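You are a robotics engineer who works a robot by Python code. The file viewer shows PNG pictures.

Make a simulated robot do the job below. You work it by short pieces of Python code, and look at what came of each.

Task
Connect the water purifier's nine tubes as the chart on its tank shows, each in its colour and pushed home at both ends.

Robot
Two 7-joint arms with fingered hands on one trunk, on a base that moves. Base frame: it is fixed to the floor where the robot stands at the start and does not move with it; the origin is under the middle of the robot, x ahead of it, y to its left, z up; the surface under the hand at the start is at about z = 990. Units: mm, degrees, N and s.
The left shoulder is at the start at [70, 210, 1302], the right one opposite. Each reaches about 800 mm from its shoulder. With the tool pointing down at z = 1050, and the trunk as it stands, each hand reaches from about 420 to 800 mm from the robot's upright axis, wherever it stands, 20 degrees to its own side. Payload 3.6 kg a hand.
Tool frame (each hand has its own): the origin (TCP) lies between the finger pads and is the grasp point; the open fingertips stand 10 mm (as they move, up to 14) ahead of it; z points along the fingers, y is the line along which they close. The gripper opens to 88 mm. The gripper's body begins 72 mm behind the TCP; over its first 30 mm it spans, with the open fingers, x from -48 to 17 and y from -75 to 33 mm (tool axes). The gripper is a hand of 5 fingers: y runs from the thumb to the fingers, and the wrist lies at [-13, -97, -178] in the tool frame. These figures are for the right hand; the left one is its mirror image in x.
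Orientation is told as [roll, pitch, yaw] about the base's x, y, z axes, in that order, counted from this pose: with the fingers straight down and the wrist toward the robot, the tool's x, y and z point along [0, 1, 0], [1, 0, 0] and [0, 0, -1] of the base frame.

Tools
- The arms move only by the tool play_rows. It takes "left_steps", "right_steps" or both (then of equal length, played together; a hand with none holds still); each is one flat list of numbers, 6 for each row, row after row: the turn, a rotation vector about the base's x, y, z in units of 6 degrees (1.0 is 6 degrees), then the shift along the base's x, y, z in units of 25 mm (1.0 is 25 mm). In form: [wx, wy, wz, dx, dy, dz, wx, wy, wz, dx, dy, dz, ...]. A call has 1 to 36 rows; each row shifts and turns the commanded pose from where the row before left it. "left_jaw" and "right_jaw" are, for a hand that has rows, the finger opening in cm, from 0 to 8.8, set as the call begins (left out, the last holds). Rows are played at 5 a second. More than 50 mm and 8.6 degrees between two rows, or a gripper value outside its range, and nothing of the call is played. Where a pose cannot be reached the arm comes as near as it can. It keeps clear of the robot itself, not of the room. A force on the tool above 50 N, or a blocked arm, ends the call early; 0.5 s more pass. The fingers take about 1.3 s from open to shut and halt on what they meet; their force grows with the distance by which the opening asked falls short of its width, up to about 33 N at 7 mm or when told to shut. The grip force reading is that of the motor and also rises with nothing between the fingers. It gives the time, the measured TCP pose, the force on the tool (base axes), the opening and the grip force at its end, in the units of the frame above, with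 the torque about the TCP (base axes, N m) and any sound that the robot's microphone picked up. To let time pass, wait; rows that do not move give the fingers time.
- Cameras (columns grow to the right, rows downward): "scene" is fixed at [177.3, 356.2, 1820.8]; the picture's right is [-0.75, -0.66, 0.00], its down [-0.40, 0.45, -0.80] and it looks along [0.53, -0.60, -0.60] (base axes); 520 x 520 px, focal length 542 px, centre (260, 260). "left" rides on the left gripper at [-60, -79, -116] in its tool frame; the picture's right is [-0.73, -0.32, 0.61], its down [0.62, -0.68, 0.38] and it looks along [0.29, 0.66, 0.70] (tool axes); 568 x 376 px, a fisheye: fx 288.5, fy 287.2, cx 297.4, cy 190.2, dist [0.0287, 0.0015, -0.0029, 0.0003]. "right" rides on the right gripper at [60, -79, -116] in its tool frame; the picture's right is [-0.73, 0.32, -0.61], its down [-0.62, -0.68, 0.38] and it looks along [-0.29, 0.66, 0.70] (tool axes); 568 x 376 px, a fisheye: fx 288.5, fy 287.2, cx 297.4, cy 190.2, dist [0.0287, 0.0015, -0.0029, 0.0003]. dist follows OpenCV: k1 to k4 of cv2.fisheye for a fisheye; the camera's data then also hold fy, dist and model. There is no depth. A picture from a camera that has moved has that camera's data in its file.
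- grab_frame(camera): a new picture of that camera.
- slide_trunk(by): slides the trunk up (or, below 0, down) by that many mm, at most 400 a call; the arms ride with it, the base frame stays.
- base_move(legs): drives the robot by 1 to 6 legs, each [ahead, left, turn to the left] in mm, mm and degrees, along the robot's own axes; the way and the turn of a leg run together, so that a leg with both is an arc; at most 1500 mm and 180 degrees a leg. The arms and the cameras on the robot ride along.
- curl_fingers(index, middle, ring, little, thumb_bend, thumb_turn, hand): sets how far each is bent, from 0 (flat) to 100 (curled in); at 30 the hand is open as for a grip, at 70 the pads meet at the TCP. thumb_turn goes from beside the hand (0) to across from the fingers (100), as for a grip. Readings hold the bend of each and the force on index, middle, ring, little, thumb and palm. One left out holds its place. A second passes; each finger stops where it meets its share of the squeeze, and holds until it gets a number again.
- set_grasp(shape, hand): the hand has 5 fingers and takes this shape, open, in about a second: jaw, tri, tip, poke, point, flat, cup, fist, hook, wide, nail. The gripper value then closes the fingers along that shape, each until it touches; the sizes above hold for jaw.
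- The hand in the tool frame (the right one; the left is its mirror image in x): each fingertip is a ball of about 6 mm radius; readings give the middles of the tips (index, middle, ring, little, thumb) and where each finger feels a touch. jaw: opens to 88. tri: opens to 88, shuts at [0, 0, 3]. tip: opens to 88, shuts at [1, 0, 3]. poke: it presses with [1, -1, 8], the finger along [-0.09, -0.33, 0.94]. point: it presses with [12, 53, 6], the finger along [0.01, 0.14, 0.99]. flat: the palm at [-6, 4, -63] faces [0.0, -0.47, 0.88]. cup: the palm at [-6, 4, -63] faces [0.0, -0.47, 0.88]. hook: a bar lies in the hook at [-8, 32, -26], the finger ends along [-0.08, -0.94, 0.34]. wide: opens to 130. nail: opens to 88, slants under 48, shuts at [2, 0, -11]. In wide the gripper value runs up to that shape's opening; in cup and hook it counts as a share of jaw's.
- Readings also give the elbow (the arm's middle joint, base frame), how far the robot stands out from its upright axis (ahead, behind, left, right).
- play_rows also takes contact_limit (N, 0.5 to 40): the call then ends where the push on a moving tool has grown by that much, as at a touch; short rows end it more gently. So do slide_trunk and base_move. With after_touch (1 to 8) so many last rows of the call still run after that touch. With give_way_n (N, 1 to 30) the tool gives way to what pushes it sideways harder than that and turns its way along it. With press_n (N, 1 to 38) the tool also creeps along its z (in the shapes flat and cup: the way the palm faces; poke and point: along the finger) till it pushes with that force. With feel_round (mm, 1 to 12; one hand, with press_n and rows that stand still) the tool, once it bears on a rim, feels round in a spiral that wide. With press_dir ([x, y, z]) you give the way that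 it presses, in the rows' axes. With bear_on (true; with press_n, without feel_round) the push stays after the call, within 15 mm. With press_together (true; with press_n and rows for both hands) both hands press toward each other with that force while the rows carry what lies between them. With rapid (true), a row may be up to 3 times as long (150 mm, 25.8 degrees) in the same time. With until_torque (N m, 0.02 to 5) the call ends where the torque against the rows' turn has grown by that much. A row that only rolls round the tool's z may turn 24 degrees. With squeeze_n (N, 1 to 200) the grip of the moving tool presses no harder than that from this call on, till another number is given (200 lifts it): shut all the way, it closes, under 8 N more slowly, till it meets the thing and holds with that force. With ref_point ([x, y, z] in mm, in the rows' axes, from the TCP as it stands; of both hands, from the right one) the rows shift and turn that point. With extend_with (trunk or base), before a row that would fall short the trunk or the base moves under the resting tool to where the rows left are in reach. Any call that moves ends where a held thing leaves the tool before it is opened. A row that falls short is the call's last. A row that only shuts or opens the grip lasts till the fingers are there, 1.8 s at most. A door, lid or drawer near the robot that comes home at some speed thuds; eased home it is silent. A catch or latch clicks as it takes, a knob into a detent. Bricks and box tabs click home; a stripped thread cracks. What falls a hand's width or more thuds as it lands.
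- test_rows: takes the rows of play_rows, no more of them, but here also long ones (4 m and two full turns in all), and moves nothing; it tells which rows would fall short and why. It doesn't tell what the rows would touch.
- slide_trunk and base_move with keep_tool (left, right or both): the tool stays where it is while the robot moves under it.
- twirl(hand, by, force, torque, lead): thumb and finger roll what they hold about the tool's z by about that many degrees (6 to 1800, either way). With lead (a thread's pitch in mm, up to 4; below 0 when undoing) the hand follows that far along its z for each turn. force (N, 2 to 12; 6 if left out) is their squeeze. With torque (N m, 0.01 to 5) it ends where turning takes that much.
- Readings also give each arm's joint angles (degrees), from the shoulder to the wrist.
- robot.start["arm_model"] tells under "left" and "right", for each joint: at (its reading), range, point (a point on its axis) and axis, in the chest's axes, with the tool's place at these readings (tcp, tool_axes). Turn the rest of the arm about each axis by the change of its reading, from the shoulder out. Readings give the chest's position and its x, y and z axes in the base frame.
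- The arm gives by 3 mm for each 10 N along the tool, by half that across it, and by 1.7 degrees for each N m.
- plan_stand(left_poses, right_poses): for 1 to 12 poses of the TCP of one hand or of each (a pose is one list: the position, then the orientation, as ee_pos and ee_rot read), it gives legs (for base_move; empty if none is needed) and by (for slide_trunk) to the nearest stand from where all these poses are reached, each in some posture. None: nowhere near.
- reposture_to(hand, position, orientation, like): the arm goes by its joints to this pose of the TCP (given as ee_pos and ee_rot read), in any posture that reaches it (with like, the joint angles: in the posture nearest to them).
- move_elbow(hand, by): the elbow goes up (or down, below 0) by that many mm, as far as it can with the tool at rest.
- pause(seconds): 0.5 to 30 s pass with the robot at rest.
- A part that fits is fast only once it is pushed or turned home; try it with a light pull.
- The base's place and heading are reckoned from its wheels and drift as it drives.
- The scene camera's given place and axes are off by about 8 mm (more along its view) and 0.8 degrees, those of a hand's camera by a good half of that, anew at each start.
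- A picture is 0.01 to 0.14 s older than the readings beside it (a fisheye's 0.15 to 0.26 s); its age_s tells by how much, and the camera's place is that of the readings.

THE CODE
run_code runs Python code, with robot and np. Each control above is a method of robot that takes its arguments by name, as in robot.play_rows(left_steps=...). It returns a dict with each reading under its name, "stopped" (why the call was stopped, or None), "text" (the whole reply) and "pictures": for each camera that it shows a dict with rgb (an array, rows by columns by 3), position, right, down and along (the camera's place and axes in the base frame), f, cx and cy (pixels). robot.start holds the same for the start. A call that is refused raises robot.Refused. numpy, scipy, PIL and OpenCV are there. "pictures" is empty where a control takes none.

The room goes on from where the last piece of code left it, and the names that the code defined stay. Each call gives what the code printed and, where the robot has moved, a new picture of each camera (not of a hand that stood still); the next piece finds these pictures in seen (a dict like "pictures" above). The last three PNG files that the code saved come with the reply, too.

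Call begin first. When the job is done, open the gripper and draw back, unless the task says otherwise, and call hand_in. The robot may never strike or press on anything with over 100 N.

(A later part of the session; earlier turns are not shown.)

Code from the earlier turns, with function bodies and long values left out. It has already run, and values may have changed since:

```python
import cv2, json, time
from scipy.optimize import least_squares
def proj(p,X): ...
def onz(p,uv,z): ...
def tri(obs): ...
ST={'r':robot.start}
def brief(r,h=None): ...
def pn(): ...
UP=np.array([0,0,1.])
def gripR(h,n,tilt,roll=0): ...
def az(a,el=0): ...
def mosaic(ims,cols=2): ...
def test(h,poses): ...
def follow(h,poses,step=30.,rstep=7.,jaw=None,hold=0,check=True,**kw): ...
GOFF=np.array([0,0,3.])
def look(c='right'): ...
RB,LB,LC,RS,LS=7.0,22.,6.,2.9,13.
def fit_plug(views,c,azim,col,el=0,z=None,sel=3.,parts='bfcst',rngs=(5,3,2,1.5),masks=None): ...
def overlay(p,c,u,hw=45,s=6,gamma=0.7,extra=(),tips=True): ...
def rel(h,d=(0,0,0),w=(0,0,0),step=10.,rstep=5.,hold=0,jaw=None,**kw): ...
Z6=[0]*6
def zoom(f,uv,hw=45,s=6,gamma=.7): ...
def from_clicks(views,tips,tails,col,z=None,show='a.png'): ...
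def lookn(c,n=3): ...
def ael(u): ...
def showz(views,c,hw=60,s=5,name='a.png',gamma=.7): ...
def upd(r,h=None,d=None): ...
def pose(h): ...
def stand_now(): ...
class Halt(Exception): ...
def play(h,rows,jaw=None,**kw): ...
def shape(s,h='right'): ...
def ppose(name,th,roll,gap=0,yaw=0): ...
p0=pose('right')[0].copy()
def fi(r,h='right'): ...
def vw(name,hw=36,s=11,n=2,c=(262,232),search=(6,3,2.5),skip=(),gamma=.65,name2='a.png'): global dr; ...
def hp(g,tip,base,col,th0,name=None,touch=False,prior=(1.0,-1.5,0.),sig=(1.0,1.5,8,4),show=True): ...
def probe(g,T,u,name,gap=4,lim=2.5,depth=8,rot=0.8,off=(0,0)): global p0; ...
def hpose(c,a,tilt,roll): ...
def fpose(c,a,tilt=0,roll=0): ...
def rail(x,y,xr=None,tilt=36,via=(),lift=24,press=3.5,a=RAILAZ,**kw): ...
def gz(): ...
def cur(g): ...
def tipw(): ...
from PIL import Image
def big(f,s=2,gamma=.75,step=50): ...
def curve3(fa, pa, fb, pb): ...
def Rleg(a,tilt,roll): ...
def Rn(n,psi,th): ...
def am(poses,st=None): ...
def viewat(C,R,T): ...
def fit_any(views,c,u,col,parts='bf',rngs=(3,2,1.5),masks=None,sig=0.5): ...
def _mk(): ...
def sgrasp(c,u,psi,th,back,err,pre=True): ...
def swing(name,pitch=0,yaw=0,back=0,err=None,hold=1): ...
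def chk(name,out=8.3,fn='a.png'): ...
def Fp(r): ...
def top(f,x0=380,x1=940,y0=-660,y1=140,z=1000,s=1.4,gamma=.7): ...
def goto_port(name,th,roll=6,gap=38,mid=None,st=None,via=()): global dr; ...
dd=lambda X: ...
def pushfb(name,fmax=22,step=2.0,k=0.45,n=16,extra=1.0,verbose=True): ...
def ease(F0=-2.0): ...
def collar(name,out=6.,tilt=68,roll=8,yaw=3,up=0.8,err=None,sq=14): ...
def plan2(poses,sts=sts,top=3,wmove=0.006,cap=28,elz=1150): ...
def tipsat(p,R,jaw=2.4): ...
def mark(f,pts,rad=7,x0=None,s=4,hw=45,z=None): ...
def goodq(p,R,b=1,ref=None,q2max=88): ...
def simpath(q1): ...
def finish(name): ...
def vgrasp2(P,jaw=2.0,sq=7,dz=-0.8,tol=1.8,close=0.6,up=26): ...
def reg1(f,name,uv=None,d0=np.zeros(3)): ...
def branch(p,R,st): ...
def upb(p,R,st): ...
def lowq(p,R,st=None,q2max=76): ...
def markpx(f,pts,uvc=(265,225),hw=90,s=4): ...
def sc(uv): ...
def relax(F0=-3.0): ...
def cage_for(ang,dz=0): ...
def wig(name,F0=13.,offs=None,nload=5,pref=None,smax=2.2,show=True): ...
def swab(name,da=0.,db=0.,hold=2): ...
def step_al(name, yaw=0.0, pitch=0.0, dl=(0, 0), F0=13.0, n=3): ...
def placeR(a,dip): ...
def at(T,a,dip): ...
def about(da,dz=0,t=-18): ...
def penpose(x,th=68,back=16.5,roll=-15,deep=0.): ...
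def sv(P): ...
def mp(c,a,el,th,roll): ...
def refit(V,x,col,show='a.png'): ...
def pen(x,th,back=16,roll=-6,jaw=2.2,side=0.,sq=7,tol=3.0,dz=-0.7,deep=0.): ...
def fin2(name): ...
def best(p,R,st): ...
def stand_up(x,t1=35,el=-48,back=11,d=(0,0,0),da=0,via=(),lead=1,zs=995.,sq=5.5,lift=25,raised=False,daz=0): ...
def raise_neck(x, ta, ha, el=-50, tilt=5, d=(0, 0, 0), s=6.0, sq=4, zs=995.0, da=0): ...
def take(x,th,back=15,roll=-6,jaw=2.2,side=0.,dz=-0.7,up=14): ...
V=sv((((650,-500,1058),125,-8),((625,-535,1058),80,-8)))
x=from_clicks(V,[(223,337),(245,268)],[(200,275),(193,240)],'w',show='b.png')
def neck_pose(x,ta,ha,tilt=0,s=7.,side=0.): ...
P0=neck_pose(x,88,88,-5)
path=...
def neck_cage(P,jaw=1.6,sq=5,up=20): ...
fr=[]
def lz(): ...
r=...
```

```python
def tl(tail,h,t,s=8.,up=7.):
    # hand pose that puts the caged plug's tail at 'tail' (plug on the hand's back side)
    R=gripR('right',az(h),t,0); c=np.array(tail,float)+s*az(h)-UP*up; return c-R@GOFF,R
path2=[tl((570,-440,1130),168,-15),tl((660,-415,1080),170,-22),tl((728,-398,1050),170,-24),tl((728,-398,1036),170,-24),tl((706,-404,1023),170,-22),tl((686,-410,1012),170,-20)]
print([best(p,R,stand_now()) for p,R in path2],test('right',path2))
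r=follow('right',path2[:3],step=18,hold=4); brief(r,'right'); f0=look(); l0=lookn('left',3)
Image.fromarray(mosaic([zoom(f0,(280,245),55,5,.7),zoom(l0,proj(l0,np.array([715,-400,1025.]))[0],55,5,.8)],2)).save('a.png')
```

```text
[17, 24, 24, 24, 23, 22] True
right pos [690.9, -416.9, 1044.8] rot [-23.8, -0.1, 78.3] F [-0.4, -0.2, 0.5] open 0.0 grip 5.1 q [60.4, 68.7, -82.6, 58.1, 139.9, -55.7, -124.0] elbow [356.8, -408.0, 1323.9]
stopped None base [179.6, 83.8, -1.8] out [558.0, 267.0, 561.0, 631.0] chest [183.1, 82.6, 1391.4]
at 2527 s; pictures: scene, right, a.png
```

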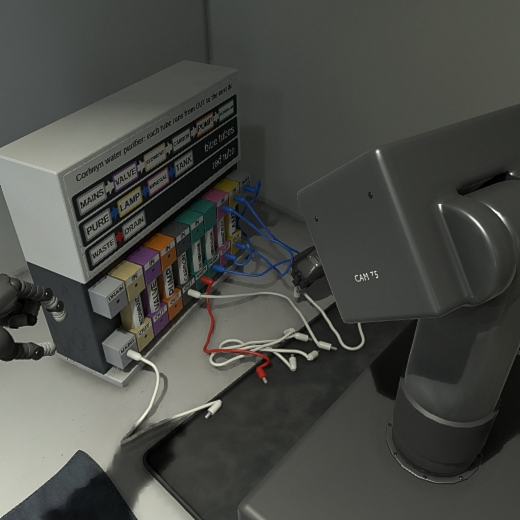

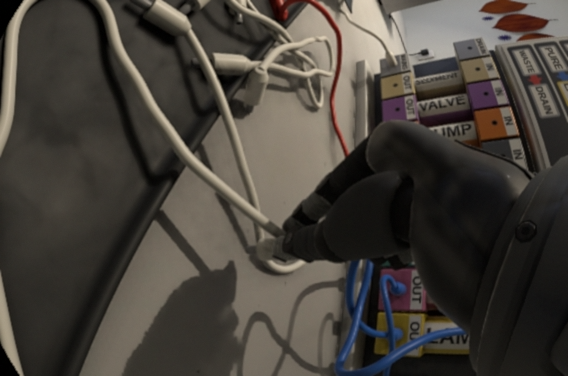

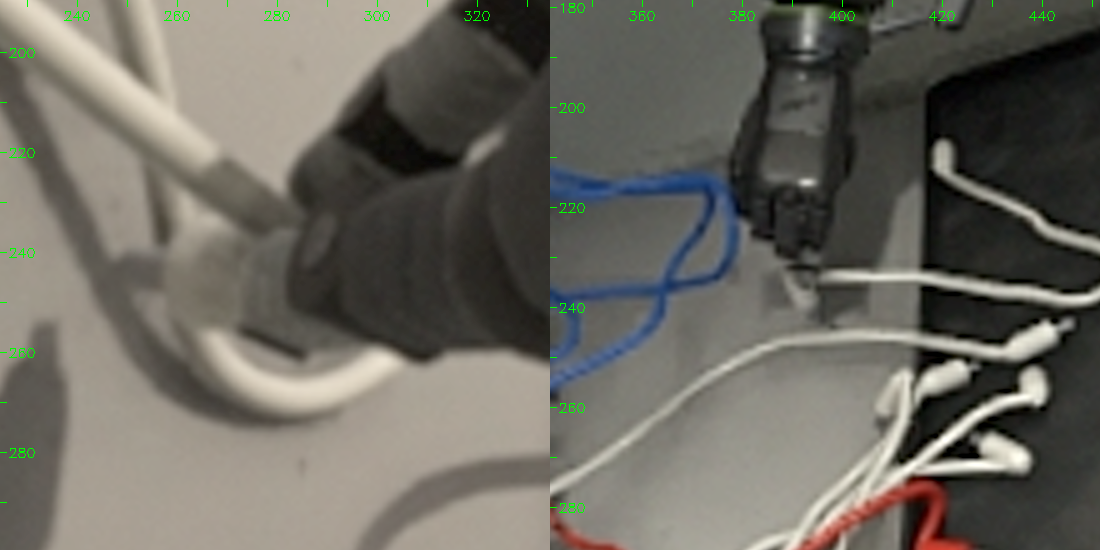

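```python
S_,e=tri([(f0,(247,244)),(l0,(396,243))]); print(S_.round(1),e,gz())
fr=[]
for tail in ((735,-397,1040),(730,-398,1032),(720,-400,1029),(708,-403,1026),(696,-407,1019),(686,-410,1012)):
    r=follow('right',[tl(tail,170,-22)],step=5,hold=2); f=look(); l=lookn('left',2)
    fr.append(np.vstack([zoom(f,(280,245),50,3,.7),zoom(l,(398,236),25,6,.8)])); print(r['right_mean force'])
Image.fromarray(np.hstack(fr)).save('a.png')
```

```text
[ 729.6 -395.  1000. ] [array([-1.4, -0.9]), array([-0.3, -0.1])] [ 718.8 -396.6 1042.3]
[-0.42, -0.3, -0.54]
[-0.76, -0.06, 3.21]
[0.07, -0.26, 0.48]
[-0.68, -0.08, 0.63]
[0.45, 0.09, 1.06]
[1.78, 0.37, 1.3]
at 2536 s; pictures: scene, right, a.png
```

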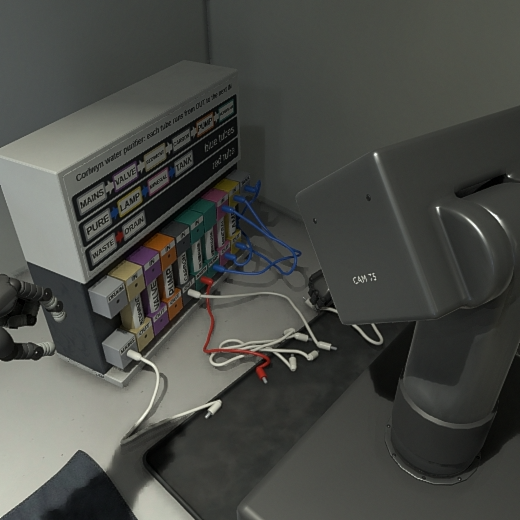

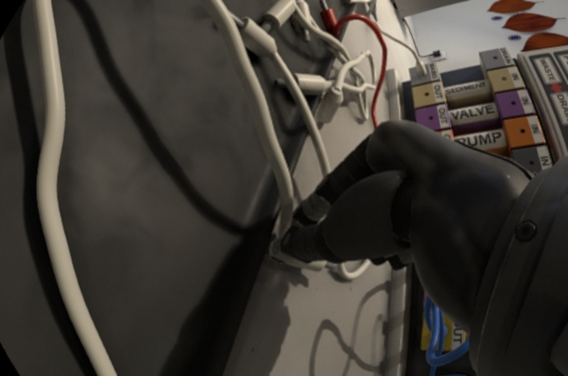

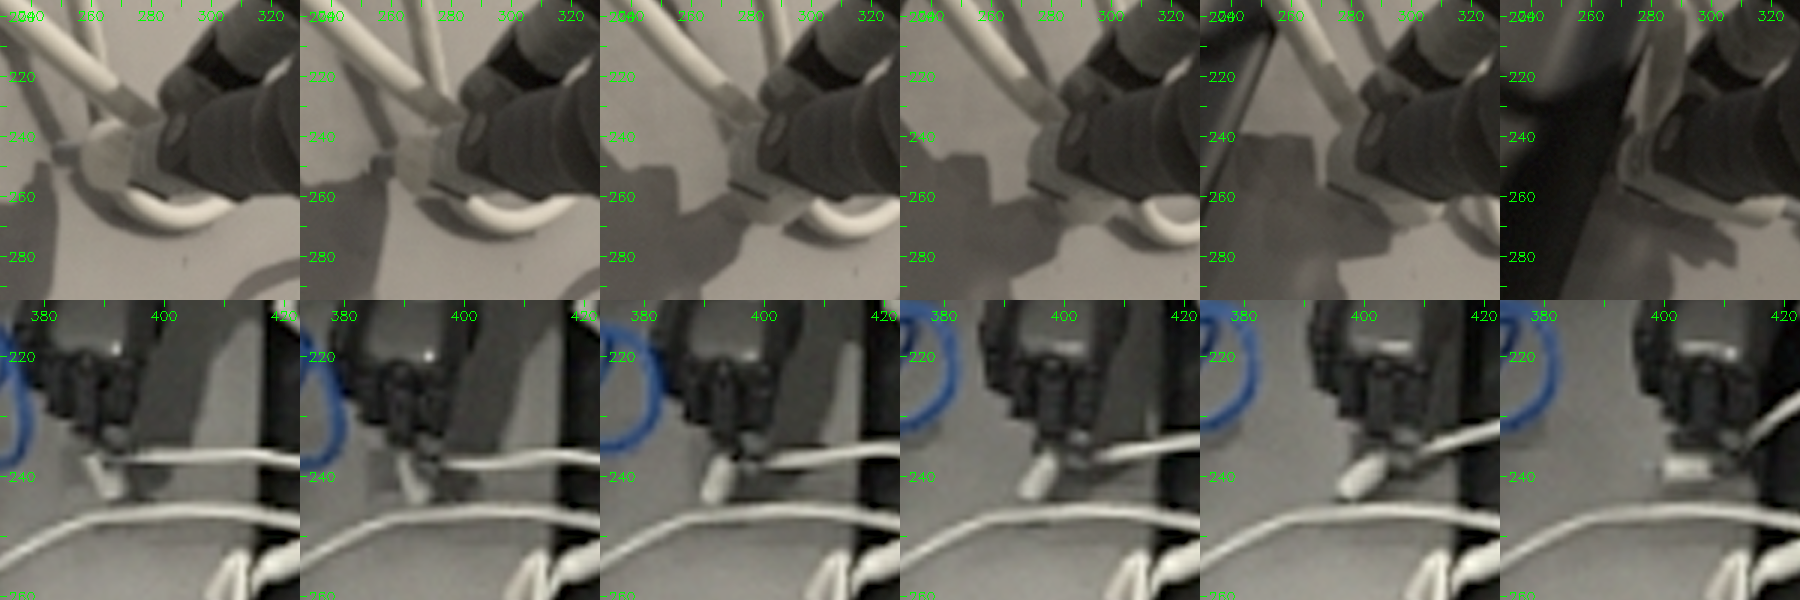

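```python
r=rel('right',(0,0,6),step=3,hold=1)
r=play('right',[Z6]*4,jaw=2.2,squeeze_n=200); r=rel('right',(0,0,32),step=7)
V=sv((((705,-455,1055),125,0),((665,-445,1050),60,15)))
showz(V,np.array([690,-408,1002.]),hw=50,s=6); brief(ST['r'],'right')
```

```text
right pos [636.0, -461.8, 1053.6] rot [15.1, -0.3, -32.0] F [-0.6, -0.8, -0.1] open 24.4 grip 0.0 q [71.9, 87.3, -103.3, 89.7, 64.2, -21.4, 58.2] elbow [271.9, -434.4, 1372.6]
stopped None base [179.6, 83.8, -1.8] out [509.0, 267.0, 561.0, 601.0] chest [182.9, 83.1, 1395.2]
at 2546 s; pictures: scene, right, a.png
```

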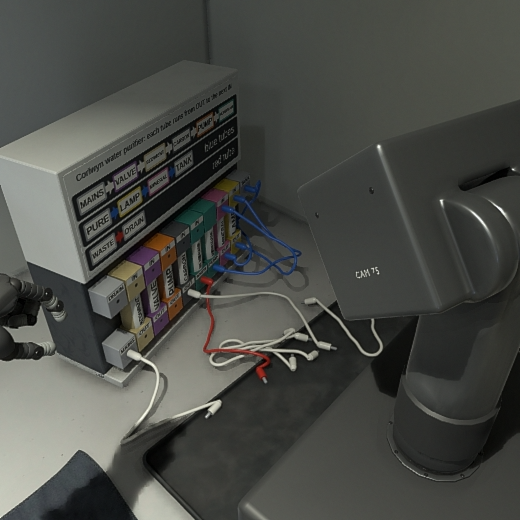

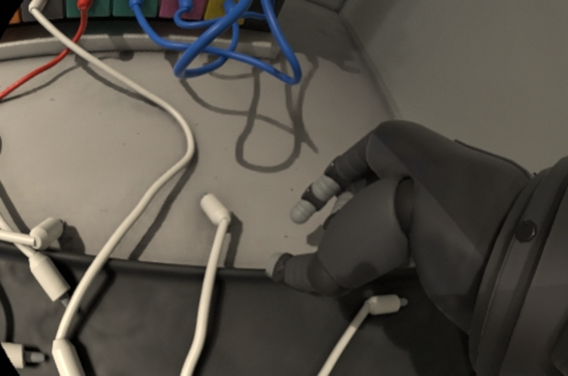

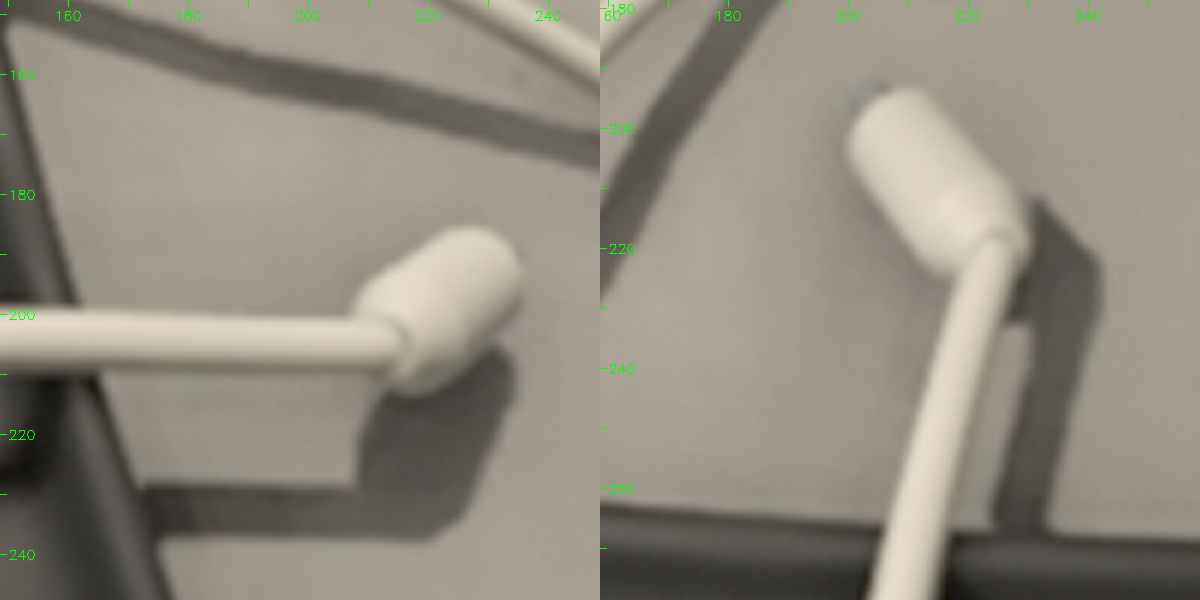

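```python
def fit_lean(V,tails,k,tip,zs=990.,col='w',show='b.png'):
    # tail from two views; stem tip from view k, on the surface
    B_,e=tri(list(zip(V,tails))); S=onz(V[k],tip,zs+2.0); u=S-B_; L=np.linalg.norm(u); u/=L; a,el=ael(u)
    print('tail',B_.round(1),'tip',S.round(1),'len',round(L,1),'az,el',round(a,1),round(el,1))
    y,n,e=fit_plug(V,B_+28*u,a,col,el=el,sel=12.,rngs=(2.5,2,1.5)); print('fit',y.round(1),n,round(e,2),'ball',(y[:3]+10.1*az(y[3],y[4])).round(1))
    Image.fromarray(mosaic([overlay(f,y[:3],az(y[3],y[4]),hw=36,s=7) for f in V],len(V))).save(show); return y
x=fit_lean(V,[(213,205),(225,220)],1,(204.3,194))
for th,back,roll in ((58,15,-6),(58,15,-15)):
    p,R=penpose(x,th,back,roll); print(np.round(tipsat(p,R,2.2),1).tolist(),best(p,R,stand_now()))
```

```text
tail [ 692.5 -416.9 1011.9] tip [ 724.1 -405.7  992. ] len 39.0 az,el 19.4 -30.7
fit [ 716.2 -409.1  994.2   16.4  -32.8] [44, 43] 0.32 ball [ 724.4 -406.7  988.7]
[[715.9, -426.7, 1006.8], [704.1, -431.4, 1000.9], [698.3, -396.2, 1000.8]] 30
[[716.8, -424.9, 1008.9], [705.8, -431.4, 1003.3], [697.0, -397.1, 998.5]] 29
at 2546 s; pictures: b.png
```

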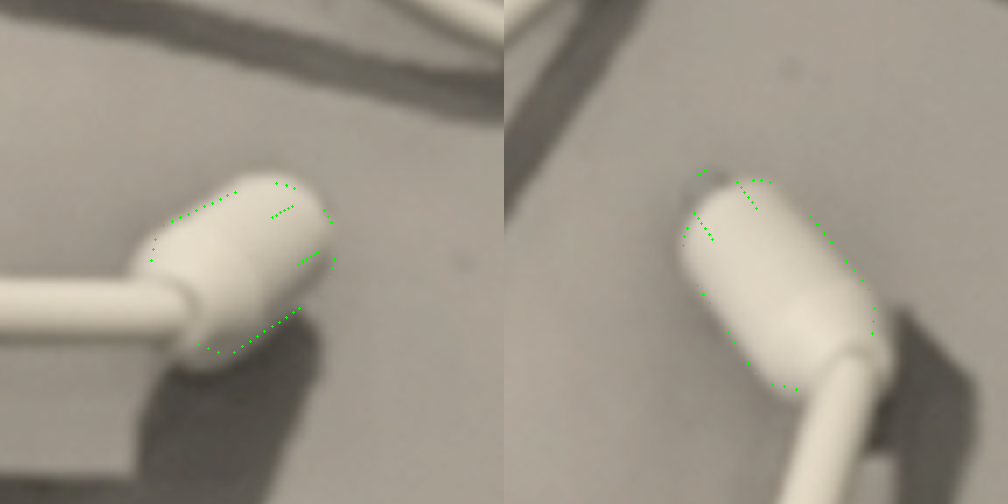

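```python
def fit_on(V,x,zs=990.,col='w',show='b.png',rngs=(4,3,2,1.5)):
    y=np.array(x,float)
    for i in range(2):
        zf=zs+RS-10.1*np.sin(np.radians(y[4])); y,n,e=fit_plug(V,np.r_[y[:2],zf],y[3],col,el=y[4],z=(zf,0.3),sel=8.,rngs=rngs if i==0 else (2,1.5))
    print('fit_on',y.round(1),n,round(e,2),'ball',(y[:3]+10.1*az(y[3],y[4])).round(1))
    if show: Image.fromarray(mosaic([overlay(f,y[:3],az(y[3],y[4]),hw=36,s=7) for f in V],len(V))).save(show)
    return y
x=fit_on(V[1:],np.r_[714.5,-409.5,998.4,17,-32],show=None)
p,R=penpose(x,58,15,-6)
play('right',[Z6],squeeze_n=200); shape('tri')
r=follow('right',[(p+UP*24-az(x[3])*10+R[:,1]*-8,R)],hold=3,jaw=2.4); f3=lookn('right',2); brief(r,'right')
x1=fit_on([f3],x,show=None); x=fit_on([V[1],f3],x1)
```

```text
fit_on [ 713.8 -410.1  999.4   -0.4  -41.6] [34] 0.39 ball [ 721.3 -410.1  992.7]
right pos [666.0, -422.7, 1036.3] rot [16.2, -4.6, -88.6] F [-0.5, -0.7, -0.9] open 22.9 grip 0.1 q [69.9, 69.5, -99.7, 96.3, 33.4, -76.2, 138.7] elbow [357.6, -410.0, 1336.9]
stopped None base [179.6, 83.8, -1.8] out [532.0, 267.0, 560.0, 553.0] chest [182.7, 82.2, 1384.5]
fit_on [ 714.  -410.9 1000.4  -27.7  -49. ] [32] 0.25 ball [ 719.9 -413.9  992.7]
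fit_on [ 712.4 -411.1 1000.6  -26.5  -50.1] [19, 33] 0.32 ball [ 718.2 -414.   992.8]
at 2550 s; pictures: scene, right, b.png
```

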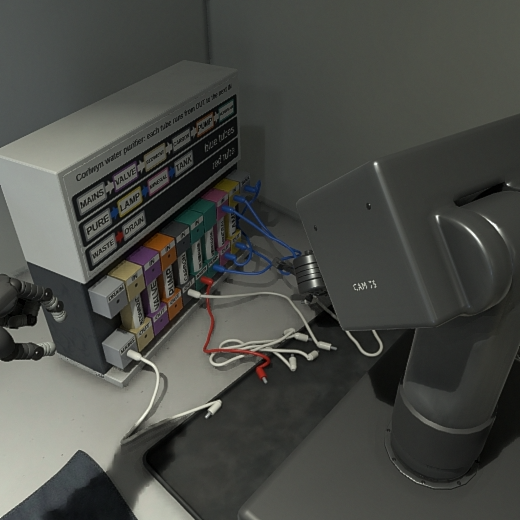

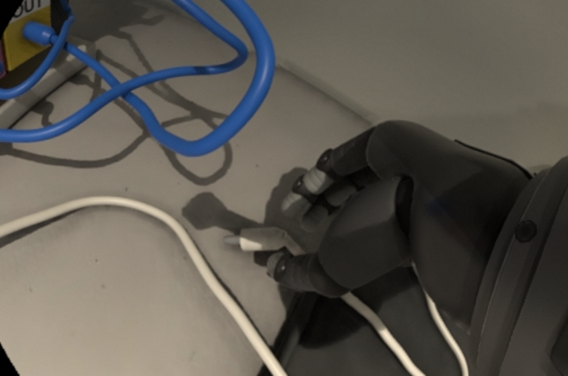

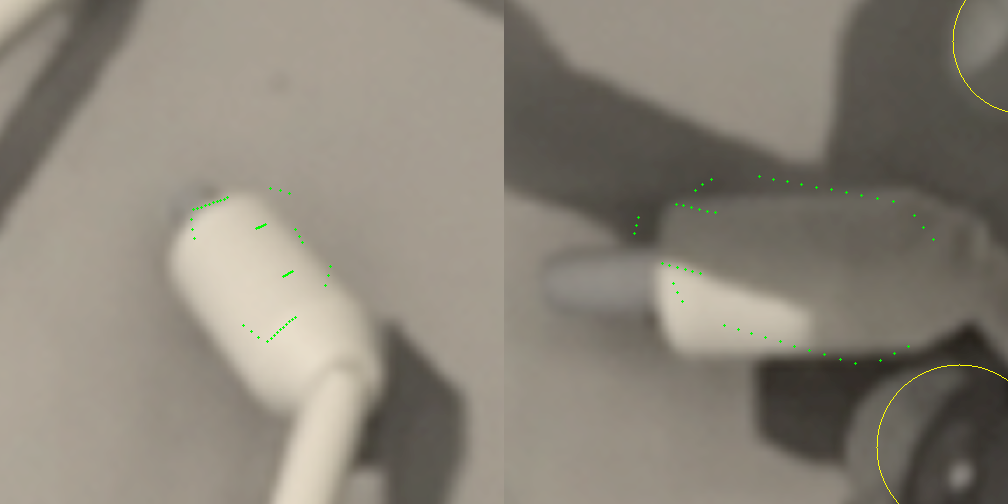

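```python
Image.fromarray(zoom(f3,(255,240),42,10,.6)).save('a.png')
```

```text
at 2550 s; pictures: a.png
```

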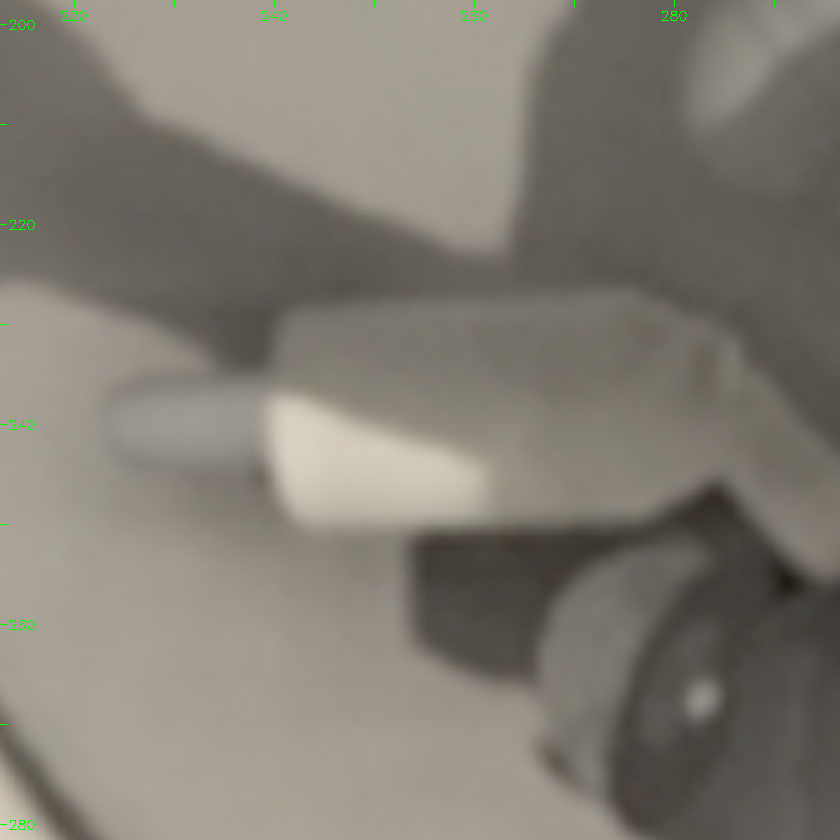

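```python
def solve1(f,ball,tail,zs=990.,z0=1012):
    S=onz(f,ball,zs+RS); s=least_squares(lambda z:[np.linalg.norm(onz(f,tail,z[0])-S)-38.1],[z0]); B=onz(f,tail,s.x[0]); u=(S-B)/np.linalg.norm(S-B)
    y=np.r_[S-10.1*u,ael(u)]; print('ball',S.round(1),'tail',B.round(1),'res',s.fun.round(2),'x',y.round(1)); return y
x=solve1(f3,(227.5,240),(285.3,238))
for z_ in (1008,1011,1014,1017): B=onz(f3,(285.3,238),z_); S=onz(f3,(227.5,240),992.9); print(z_,B.round(1),round(np.linalg.norm(B-S),1),np.round(ael((S-B)/np.linalg.norm(S-B)),1))
print(tri([(f3,(285.3,238)),(V[1],(225,220))]), tri([(f3,(285.3,238)),(V[0],(213,205))]))
```

```text
ball [ 723.3 -403.7  992.9] tail [ 693.  -414.  1013.6] res [0.] x [ 715.3 -406.4  998.4   18.8  -32.9]
1008 [ 692.4 -418.1 1008. ] 37.3 [ 25.  -23.9]
1011 [ 692.7 -415.9 1011. ] 37.6 [ 21.7 -28.8]
1014 [ 693.1 -413.7 1014. ] 38.2 [ 18.3 -33.5]
1017 [ 693.4 -411.4 1017. ] 39.2 [ 14.6 -38. ]
(array([ 692.93, -416.77, 1010.52]), [array([-0.1, -0.8]), array([-0.6,  0.5])]) (array([ 692.87, -416.42, 1010.54]), [array([-0.2, -0.4]), array([-0.4, -0.1])])
at 2550 s; pictures: none, as the robot has not moved
```

```python
x=np.array([715.2,-407.6,997.0,19.5,-32.]); th=58
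ok=take(x,th,back=15.5,roll=-6,jaw=2.3,dz=-0.3); print(ok); brief(ST['r'],'right')
```

```text
[[715.4, -425.9, 1009.9], [704.0, -431.2, 1003.8], [695.9, -395.4, 1003.6]]
z-want -0.7
t 2553.8 open 22.9 ff [0.0, 0.0, 0.0] tips [[6.9, 18.0, 4.1], [-8.7, 18.1, 2.9], [-0.4, -17.7, 1.3]] F [0.6, 0.1, 0.0] touch [] 
t 2555.9 open 9.7 ff [3.6, 2.4, 5.9] tips [[8.2, 10.3, 3.5], [-6.9, 10.2, 3.2], [-0.7, -11.2, 1.4]] F [0.1, -0.07, 0.02] touch [[5.7, 6.3, 3.6], [-5.0, 6.1, 1.2], [0.1, -5.1, 2.4]] 
t 2557.2 open 9.7 ff [3.4, 2.6, 5.9] tips [[8.2, 10.3, 3.5], [-6.4, 9.4, 3.0], [-0.7, -11.2, 1.4]] F [-0.02, -0.32, -0.17] touch [[5.7, 5.9, 4.0], [-4.8, 6.4, 0.7], [0.1, -6.1, 2.3]] 
True
right pos [675.0, -432.7, 1021.5] rot [25.7, -5.1, -69.1] F [-0.3, -0.1, 0.0] open 9.7 grip 7.1 q [63.5, 76.6, -99.6, 96.6, 16.6, -49.9, 138.8] elbow [319.0, -424.5, 1339.2]
stopped None base [179.6, 83.8, -1.8] out [532.0, 267.0, 560.0, 564.0] chest [182.7, 82.2, 1384.5]
at 2557 s; pictures: scene, right, a.png
```

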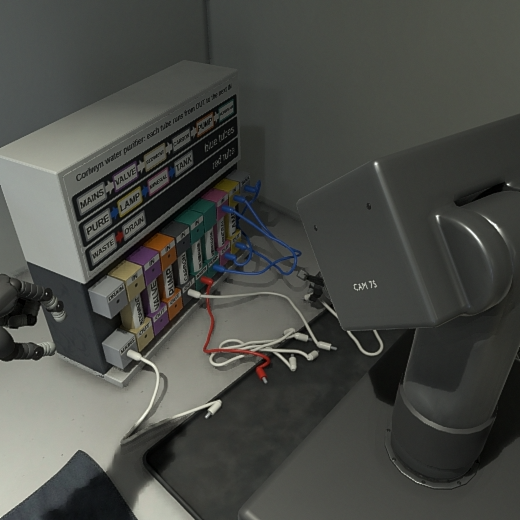

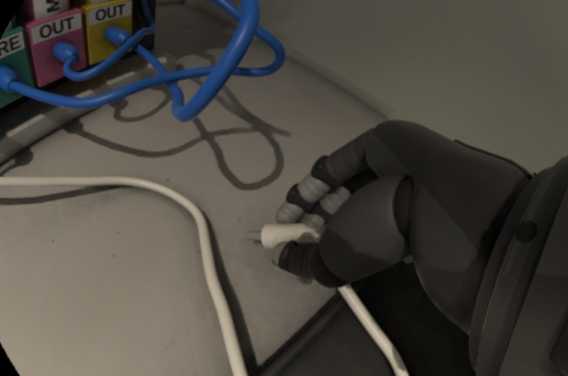

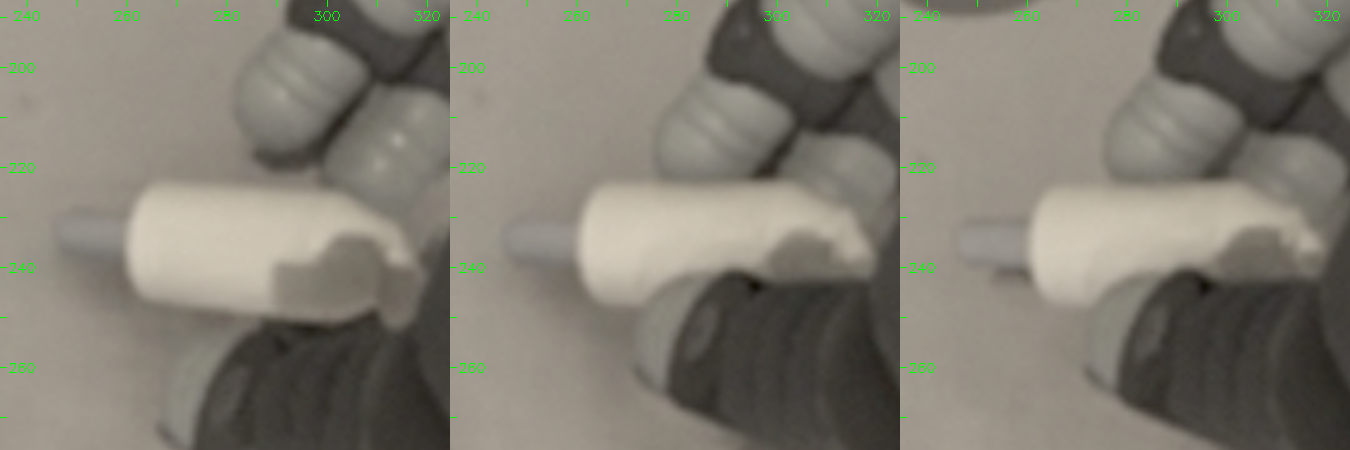

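```python
p,R=pose('right')
mid=[(p+UP*35,R),mp((720,-370,1110),20,-18,th,0),mp((770,-230,1105),18,-6,th,4)]
Pt=ppose('L3',th,6,38)
if test('right',mid+[Pt,ppose('L3',th,6,0)]):
    g=goto_port('L3',th,gap=38,mid=mid)
```

```text
t 2561.4 open 9.7 ff [3.2, 2.8, 5.7] tips [[8.2, 10.3, 3.5], [-6.4, 9.4, 3.0], [-0.7, -11.2, 1.4]] F [-0.1, 0.6, -0.4] touch [[6.1, 6.8, 4.8], [-5.2, 6.2, 1.6], [-0.6, -6.3, 2.3]] 
t 2563.4 open 9.7 ff [3.3, 2.9, 5.5] tips [[8.2, 10.3, 3.5], [-6.4, 9.4, 3.0], [-0.7, -11.2, 1.4]] F [0.82, -0.19, 0.1] touch [[5.8, 5.8, 4.4], [-4.9, 6.2, 1.5], [0.1, -5.8, 2.4]] 
right pos [800.8, -199.6, 1060.6] rot [57.7, 6.0, -79.1] F [-0.1, 0.7, -0.5] open 9.7 grip 6.9 q [42.8, 43.5, -67.1, 94.5, -5.9, -71.2, 164.5] elbow [410.1, -324.1, 1218.3]
stopped None base [179.6, 83.8, -1.8] out [649.0, 267.0, 561.0, 477.0] chest [184.2, 84.0, 1386.8]
reg right [-2.45  1.15  0.28 -0.27  0.11 -0.01] {'L2': 0.08, 'L3': 0.1, 'U3': 0.03}
hole px [218.2 228.5]
at 2563 s; pictures: scene, right, a.png
```

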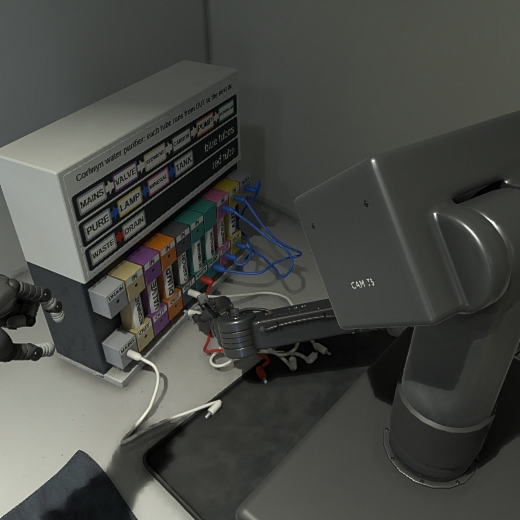

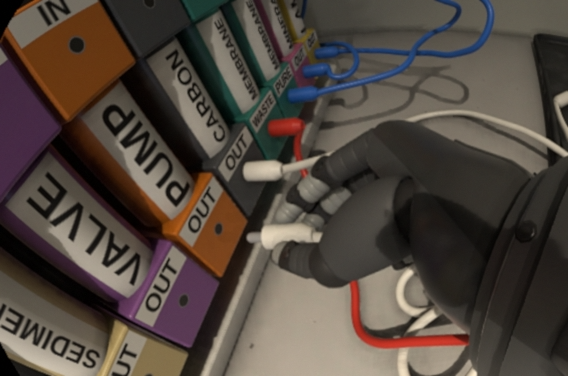

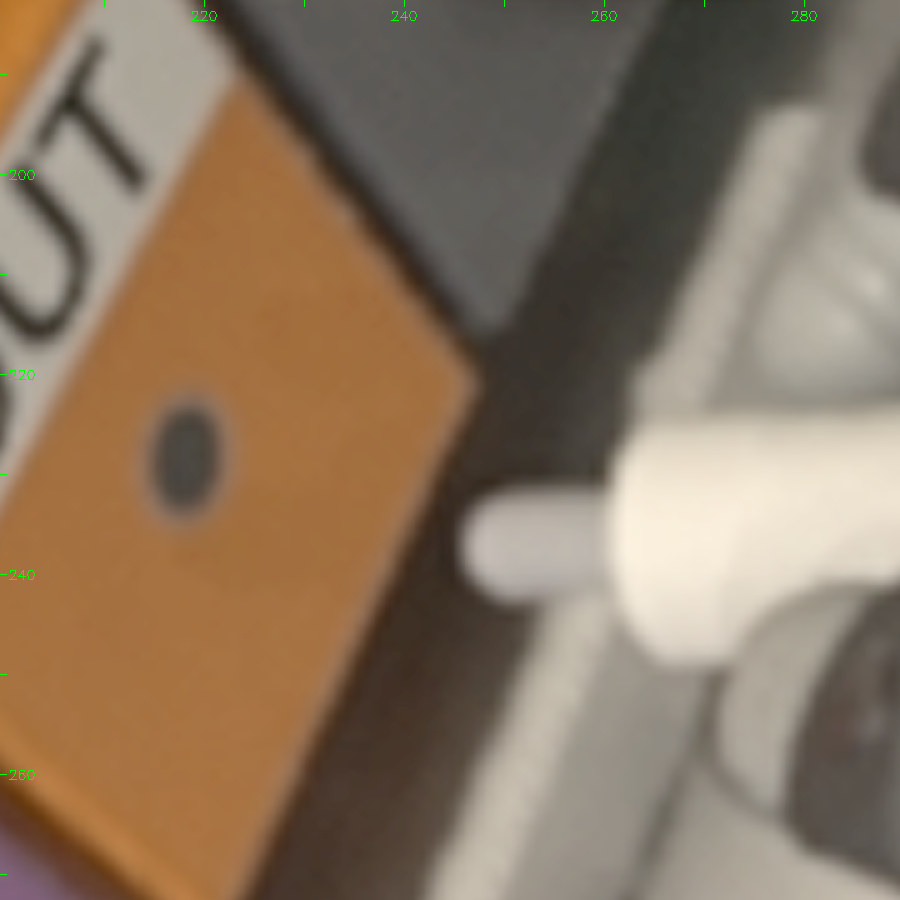

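```python
r=upd(robot.move_elbow(hand='right',by=-75)); brief(r,'right')
g=vw('L3',c=(245,228),hw=45,s=10,name2='c.png')
T,u=hp(g,(245.7,237.4),(260.4,236.6),'w',58,'L3',prior=(0.3,-0.5,-3),sig=(0.9,1.0,8,6))
g=probe(g,T,u,'L3',rot=0.9); brief(ST['r'],'right')
```

```text
right pos [800.3, -199.9, 1060.9] rot [57.6, 6.1, -79.2] F [0.0, -0.4, 0.1] open 9.8 grip 6.7 q [22.8, 30.4, -34.5, 94.6, -16.7, -66.8, 141.7] elbow [366.9, -274.9, 1144.6]
stopped None base [179.6, 83.8, -1.8] out [648.0, 267.0, 562.0, 428.0] chest [183.8, 83.8, 1387.1]
reg right [-2.11  2.23 -0.44  0.04 -0.    0.04] {'L2': 0.08, 'L3': 0.11, 'U3': 0.02}
hole px [219.4 227.1]
front,ey,ev,th,yaw [15.5  0.6 -0.1 58.5 -7.5] cost 0.8 nE 0 apex [245.7 237.2] base [260.4 236.8]
tip rel port (n,r,up): [-23.33  -4.98  -0.11] axis az/el err [ 7.6 -0. ]
adv 1.4 F(n,r,z) [-2.2  0.5 -0.6] ff [3.4, 3.2, 0.0, 0.0, 6.0, 0.1] stop 
t 2568.9 open 9.9 ff [3.4, 3.2, 6.0] tips [[8.0, 9.6, 2.2], [-6.8, 8.8, 2.4], [0.4, -10.0, 1.5]] F [-2.1, -0.9, -0.6] touch [[4.0, 5.6, 3.4], [-4.7, 6.8, 1.5], [-0.4, -6.6, 2.1]] stopped in row 8 (right h
reg right [-2.16 -0.93  0.01  0.01 -0.02 -0.03] {'L2': 0.0, 'U3': 0.0}
hole px [247.  240.6]
right pos [824.9, -195.6, 1060.7] rot [57.5, 5.9, -85.9] F [-2.1, -0.9, -0.6] open 9.9 grip 7.3 q [27.0, 22.8, -33.0, 86.3, -22.2, -70.4, 142.7] elbow [393.2, -237.1, 1142.6]
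stopped stopped in row 8 (right hand): the force on the tool changed by as much as was asked; the commanded pose now lies on the row's line, as far along as the tool got base [179.6, 83.8, -1.8] out [672.0, 267.0, 561.0, 390.0] chest [183.4, 83.5, 1386.8]
at 2569 s; pictures: scene, right, c.png, b.png, a.png
```

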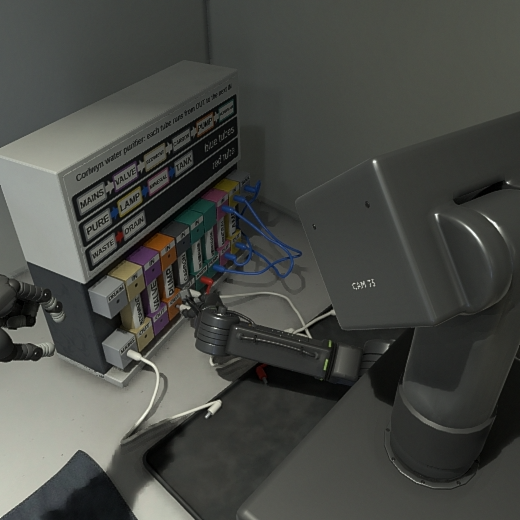

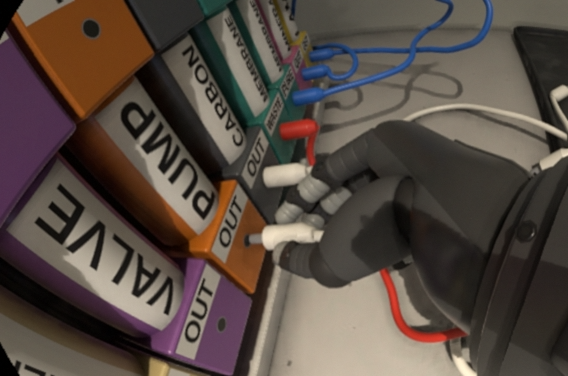

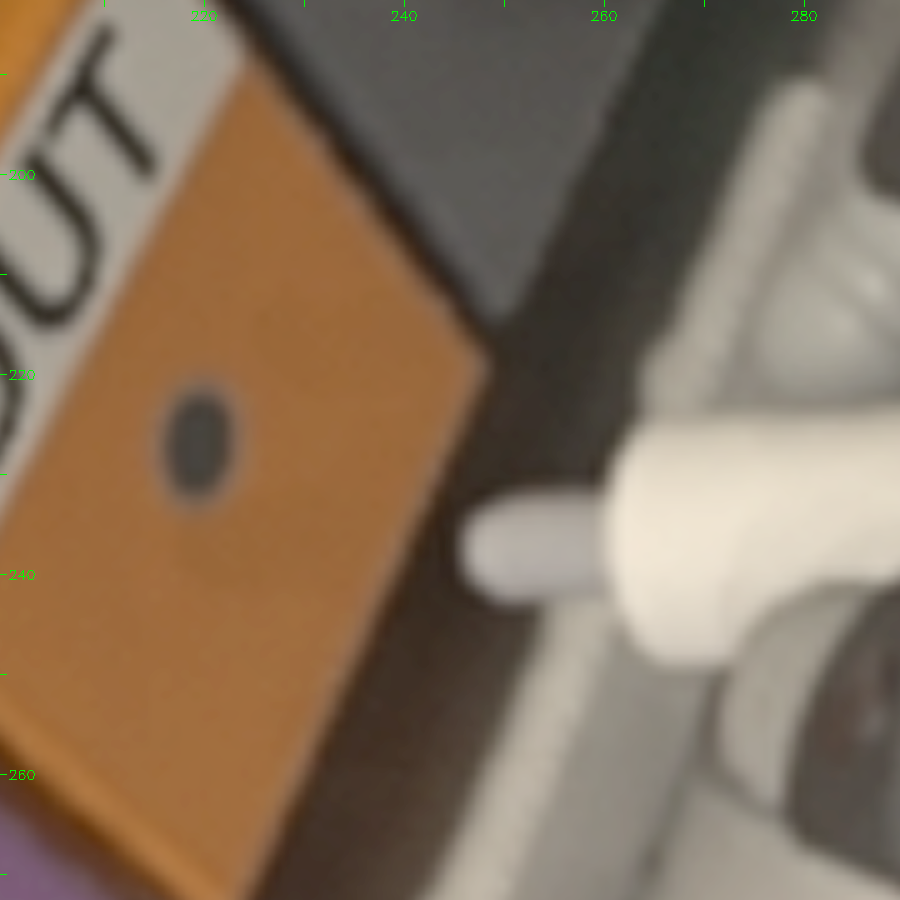

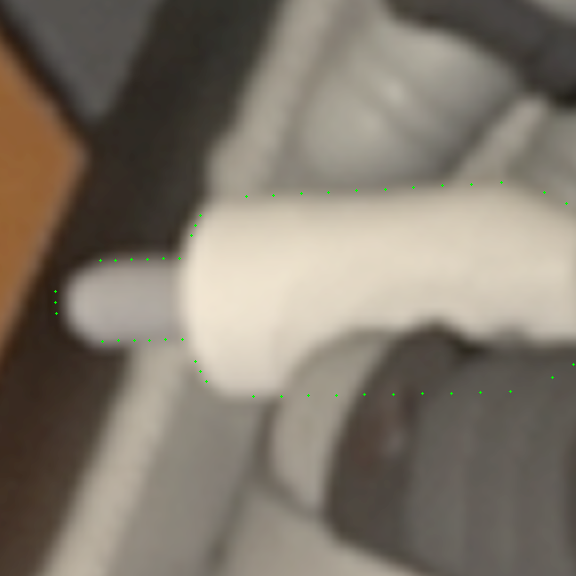

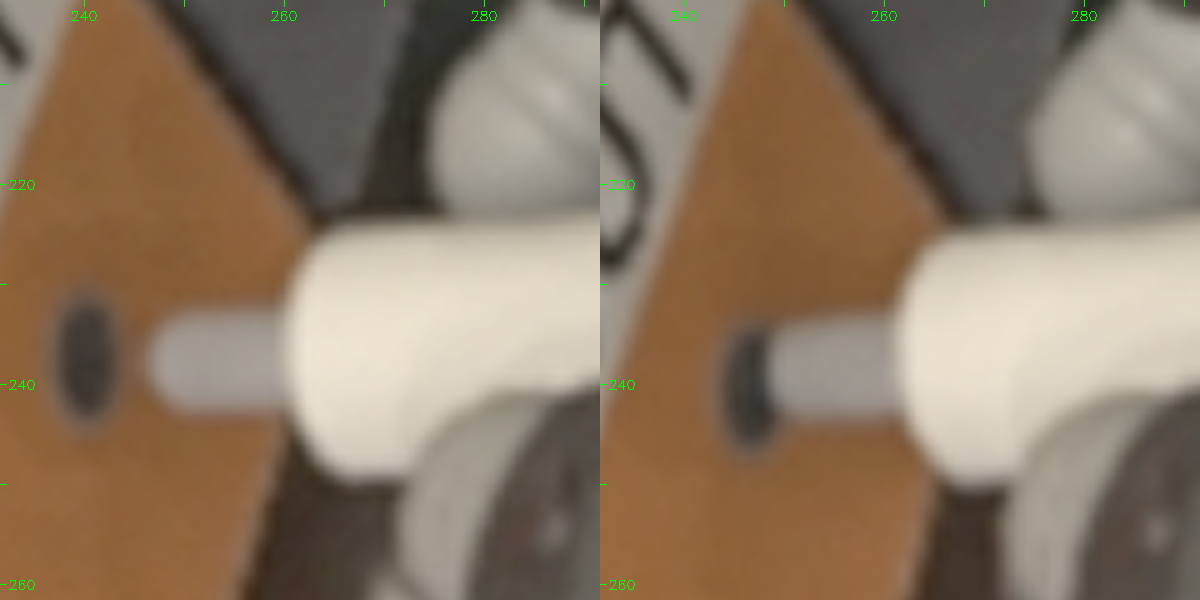

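```python
T,u=hp(g,(248.0,239.0),(261.0,237.7),'w',60,'L3',touch=True,prior=(0.4,-0.6,-4),sig=(1.0,1.2,8,6))
r=rel('right',-pn()*3,step=3); p1=pose('right')[0]
T2=T+(p1-g['tcp'][0]); 
```

```text
front,ey,ev,th,yaw [14.6  0.2  0.6 63.3 -6.7] cost 1.2 nE 0 apex [248.  238.9] base [261.2 237.9]
tip rel port (n,r,up): [ 0.11  2.15 -1.42] axis az/el err [ 0.5 -5. ]
at 2570 s; pictures: scene, b.png
```

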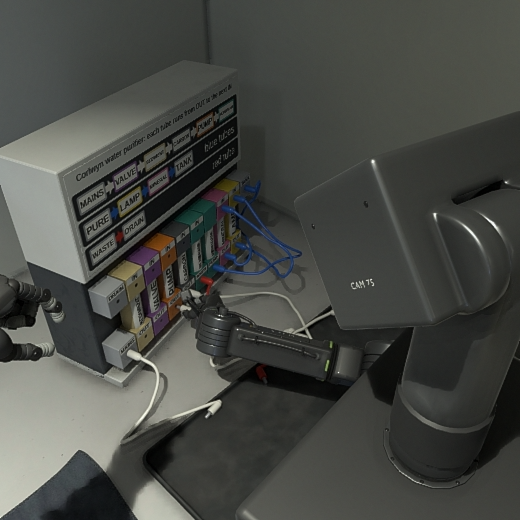

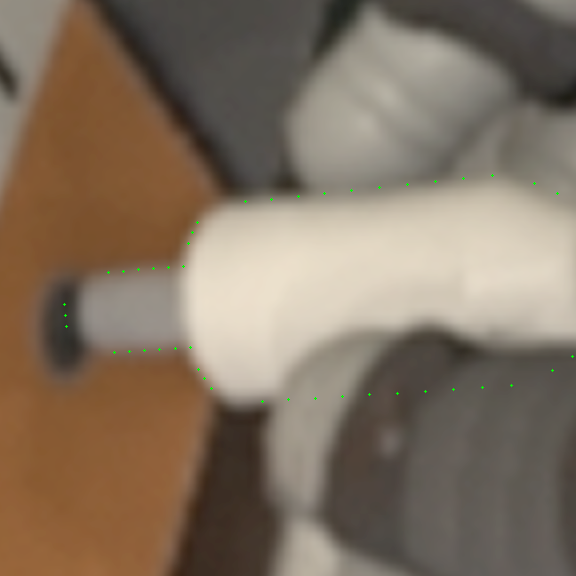

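```python
def retry(T,u,g,name,rot=0.6,gap=3,lim=3.0):
    # T,u measured in view g; the hand may have moved since
    global p0
    p,R=pose('right'); pg,Rg=g['tcp']; g2=dict(g); g2['tcp']=(p,R); T2=p+R@Rg.T@(T-pg); u2=R@Rg.T@u
    return probe(g2,T2,u2,name,gap=gap,rot=rot,lim=lim)
g=retry(T,u,g,'L3')
```

```text
adv 7.4 F(n,r,z) [-1.6  0.6  0.7] ff [3.4, 3.2, 0.0, 0.0, 6.1, 0.0] stop 
t 2573.5 open 9.9 ff [3.4, 3.2, 6.1] tips [[8.0, 9.6, 2.2], [-6.0, 9.8, 3.1], [0.4, -10.0, 1.5]] F [-1.5, -0.9, 0.7] touch [[4.9, 6.8, 3.8], [-5.7, 6.2, 0.7], [-0.4, -6.0, 1.7]] stopped in row 11 (right 
reg right [-3.96 -0.23 -0.95 -0.11  0.07  0.03] {'L2': 0.0, 'U3': 0.0}
hole px [254.  238.5]
at 2573 s; pictures: scene, right, a.png
```

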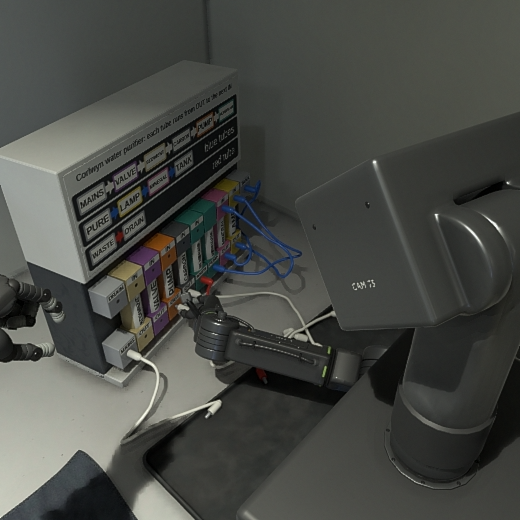

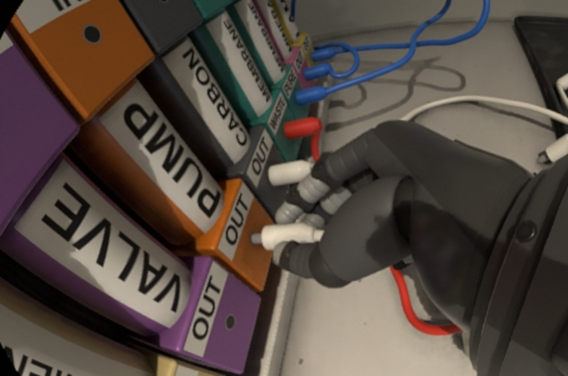

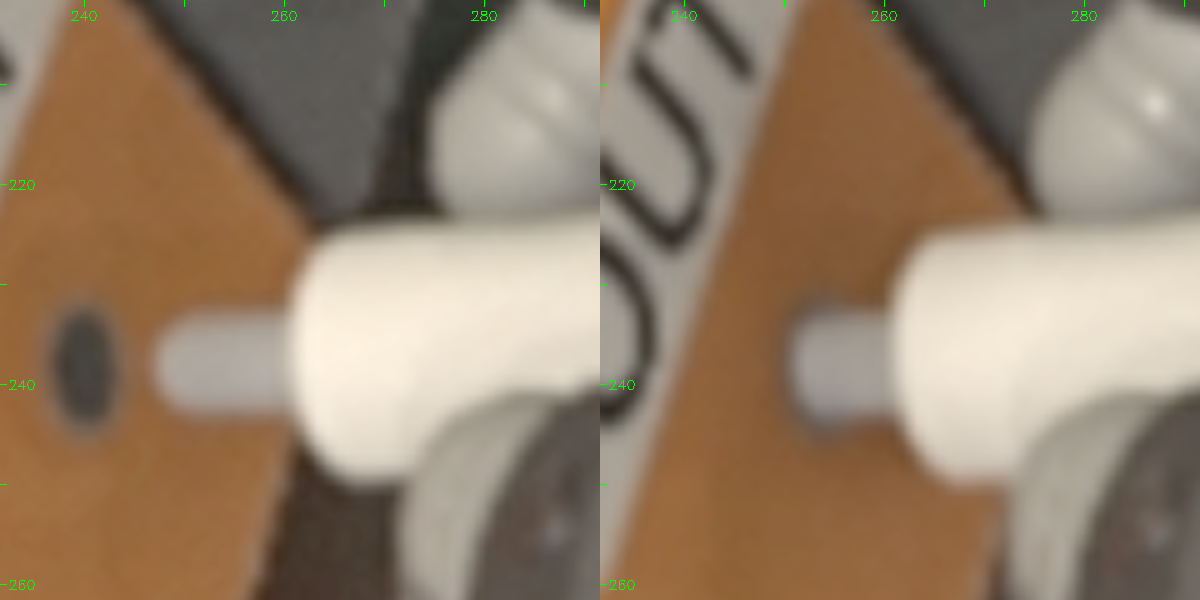

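```python
def seat(name):
    r=play('right',[Z6]*3,jaw=0.3,squeeze_n=12); fi(r)
    ok=wig(name,F0=10,offs=[],nload=3,smax=3.0); fr=ST['fr']; ff=ST['r']['right_finger forces']
    if not ok and min(ff[0],ff[1])>2.5 and ST['r']['right_opening']>6.5:
        ok=wig(name,F0=13.5,offs=[],nload=4,smax=2.3,pref=ST['pref']); fr=fr+ST['fr']
    Image.fromarray(mosaic([zoom(f,(280,233),35,5,.65) for f in fr],4)).save('a.png')
    if ok: fin2(name)
    else: chk(name,out=4,fn='b.png'); fi(ST['r'])
    return ok
ok=seat('L3')
```

```text
t 2574.2 open 9.1 ff [5.7, 4.6, 9.9] tips [[8.0, 9.6, 2.2], [-8.3, 8.7, 3.2], [-0.8, -10.5, 2.2]] F [-1.67, 0.04, 0.52] touch [[6.3, 5.8, 4.0], [-5.1, 6.2, 0.7], [-0.4, -6.1, 1.7]] 
(0, 0) n,a,b [-1.1  1.7  0.7] F [-3.9  0.2  1.2] ff [6.1, 5.1, 10.6] op 9.0
(0, 0) n,a,b [ 1.9  0.3 -0.7] F [-4.4  1.9  0.9] ff [7.1, 5.0, 9.7] op 9.0
(0, 0) n,a,b [ 3.9  0.3 -0.2] F [-7.6  0.5  0.5] ff [6.5, 5.3, 10.5] op 9.0
NO SNAP L3 t 2576.8
(0, 0) n,a,b [ 6.  -0.1 -0. ] F [-10.1  -0.    0.2] ff [6.4, 6.1, 11.1] op 9.0
(0, 0) n,a,b [ 7.3 -0.2 -0.1] F [-10.8   0.8   0.9] ff [7.3, 6.4, 11.2] op 9.1
(0, 0) n,a,b [ 8.3  0.  -0.1] F [-11.9  -0.1   0.7] ff [7.2, 6.6, 11.7] op 9.1
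HEARD snap
(0, 0) n,a,b [ 9.2  0.  -0. ] F [-9.7  0.6  1.1] ff [7.6, 6.5, 11.0] op 9.1
SEATED L3 t 2580.1
final [-9.4 -0.2  1.4] [7.5, 6.4, 0.0, 0.0, 11.5, 0.0]
final [-11.5  -0.2   1.7] [7.7, 6.4, 0.0, 0.0, 11.9, 0.0]
eased [-0.6  0.2  1.9]
reg right [-1.04  0.16 -1.84  0.07  0.13 -0.13] {'L2': 0.03, 'U2': 0.06, 'U3': 0.06, 'U4': 0.03, 'U5': 0.01}
at 2588 s; pictures: scene, right, a.png, b.png
```

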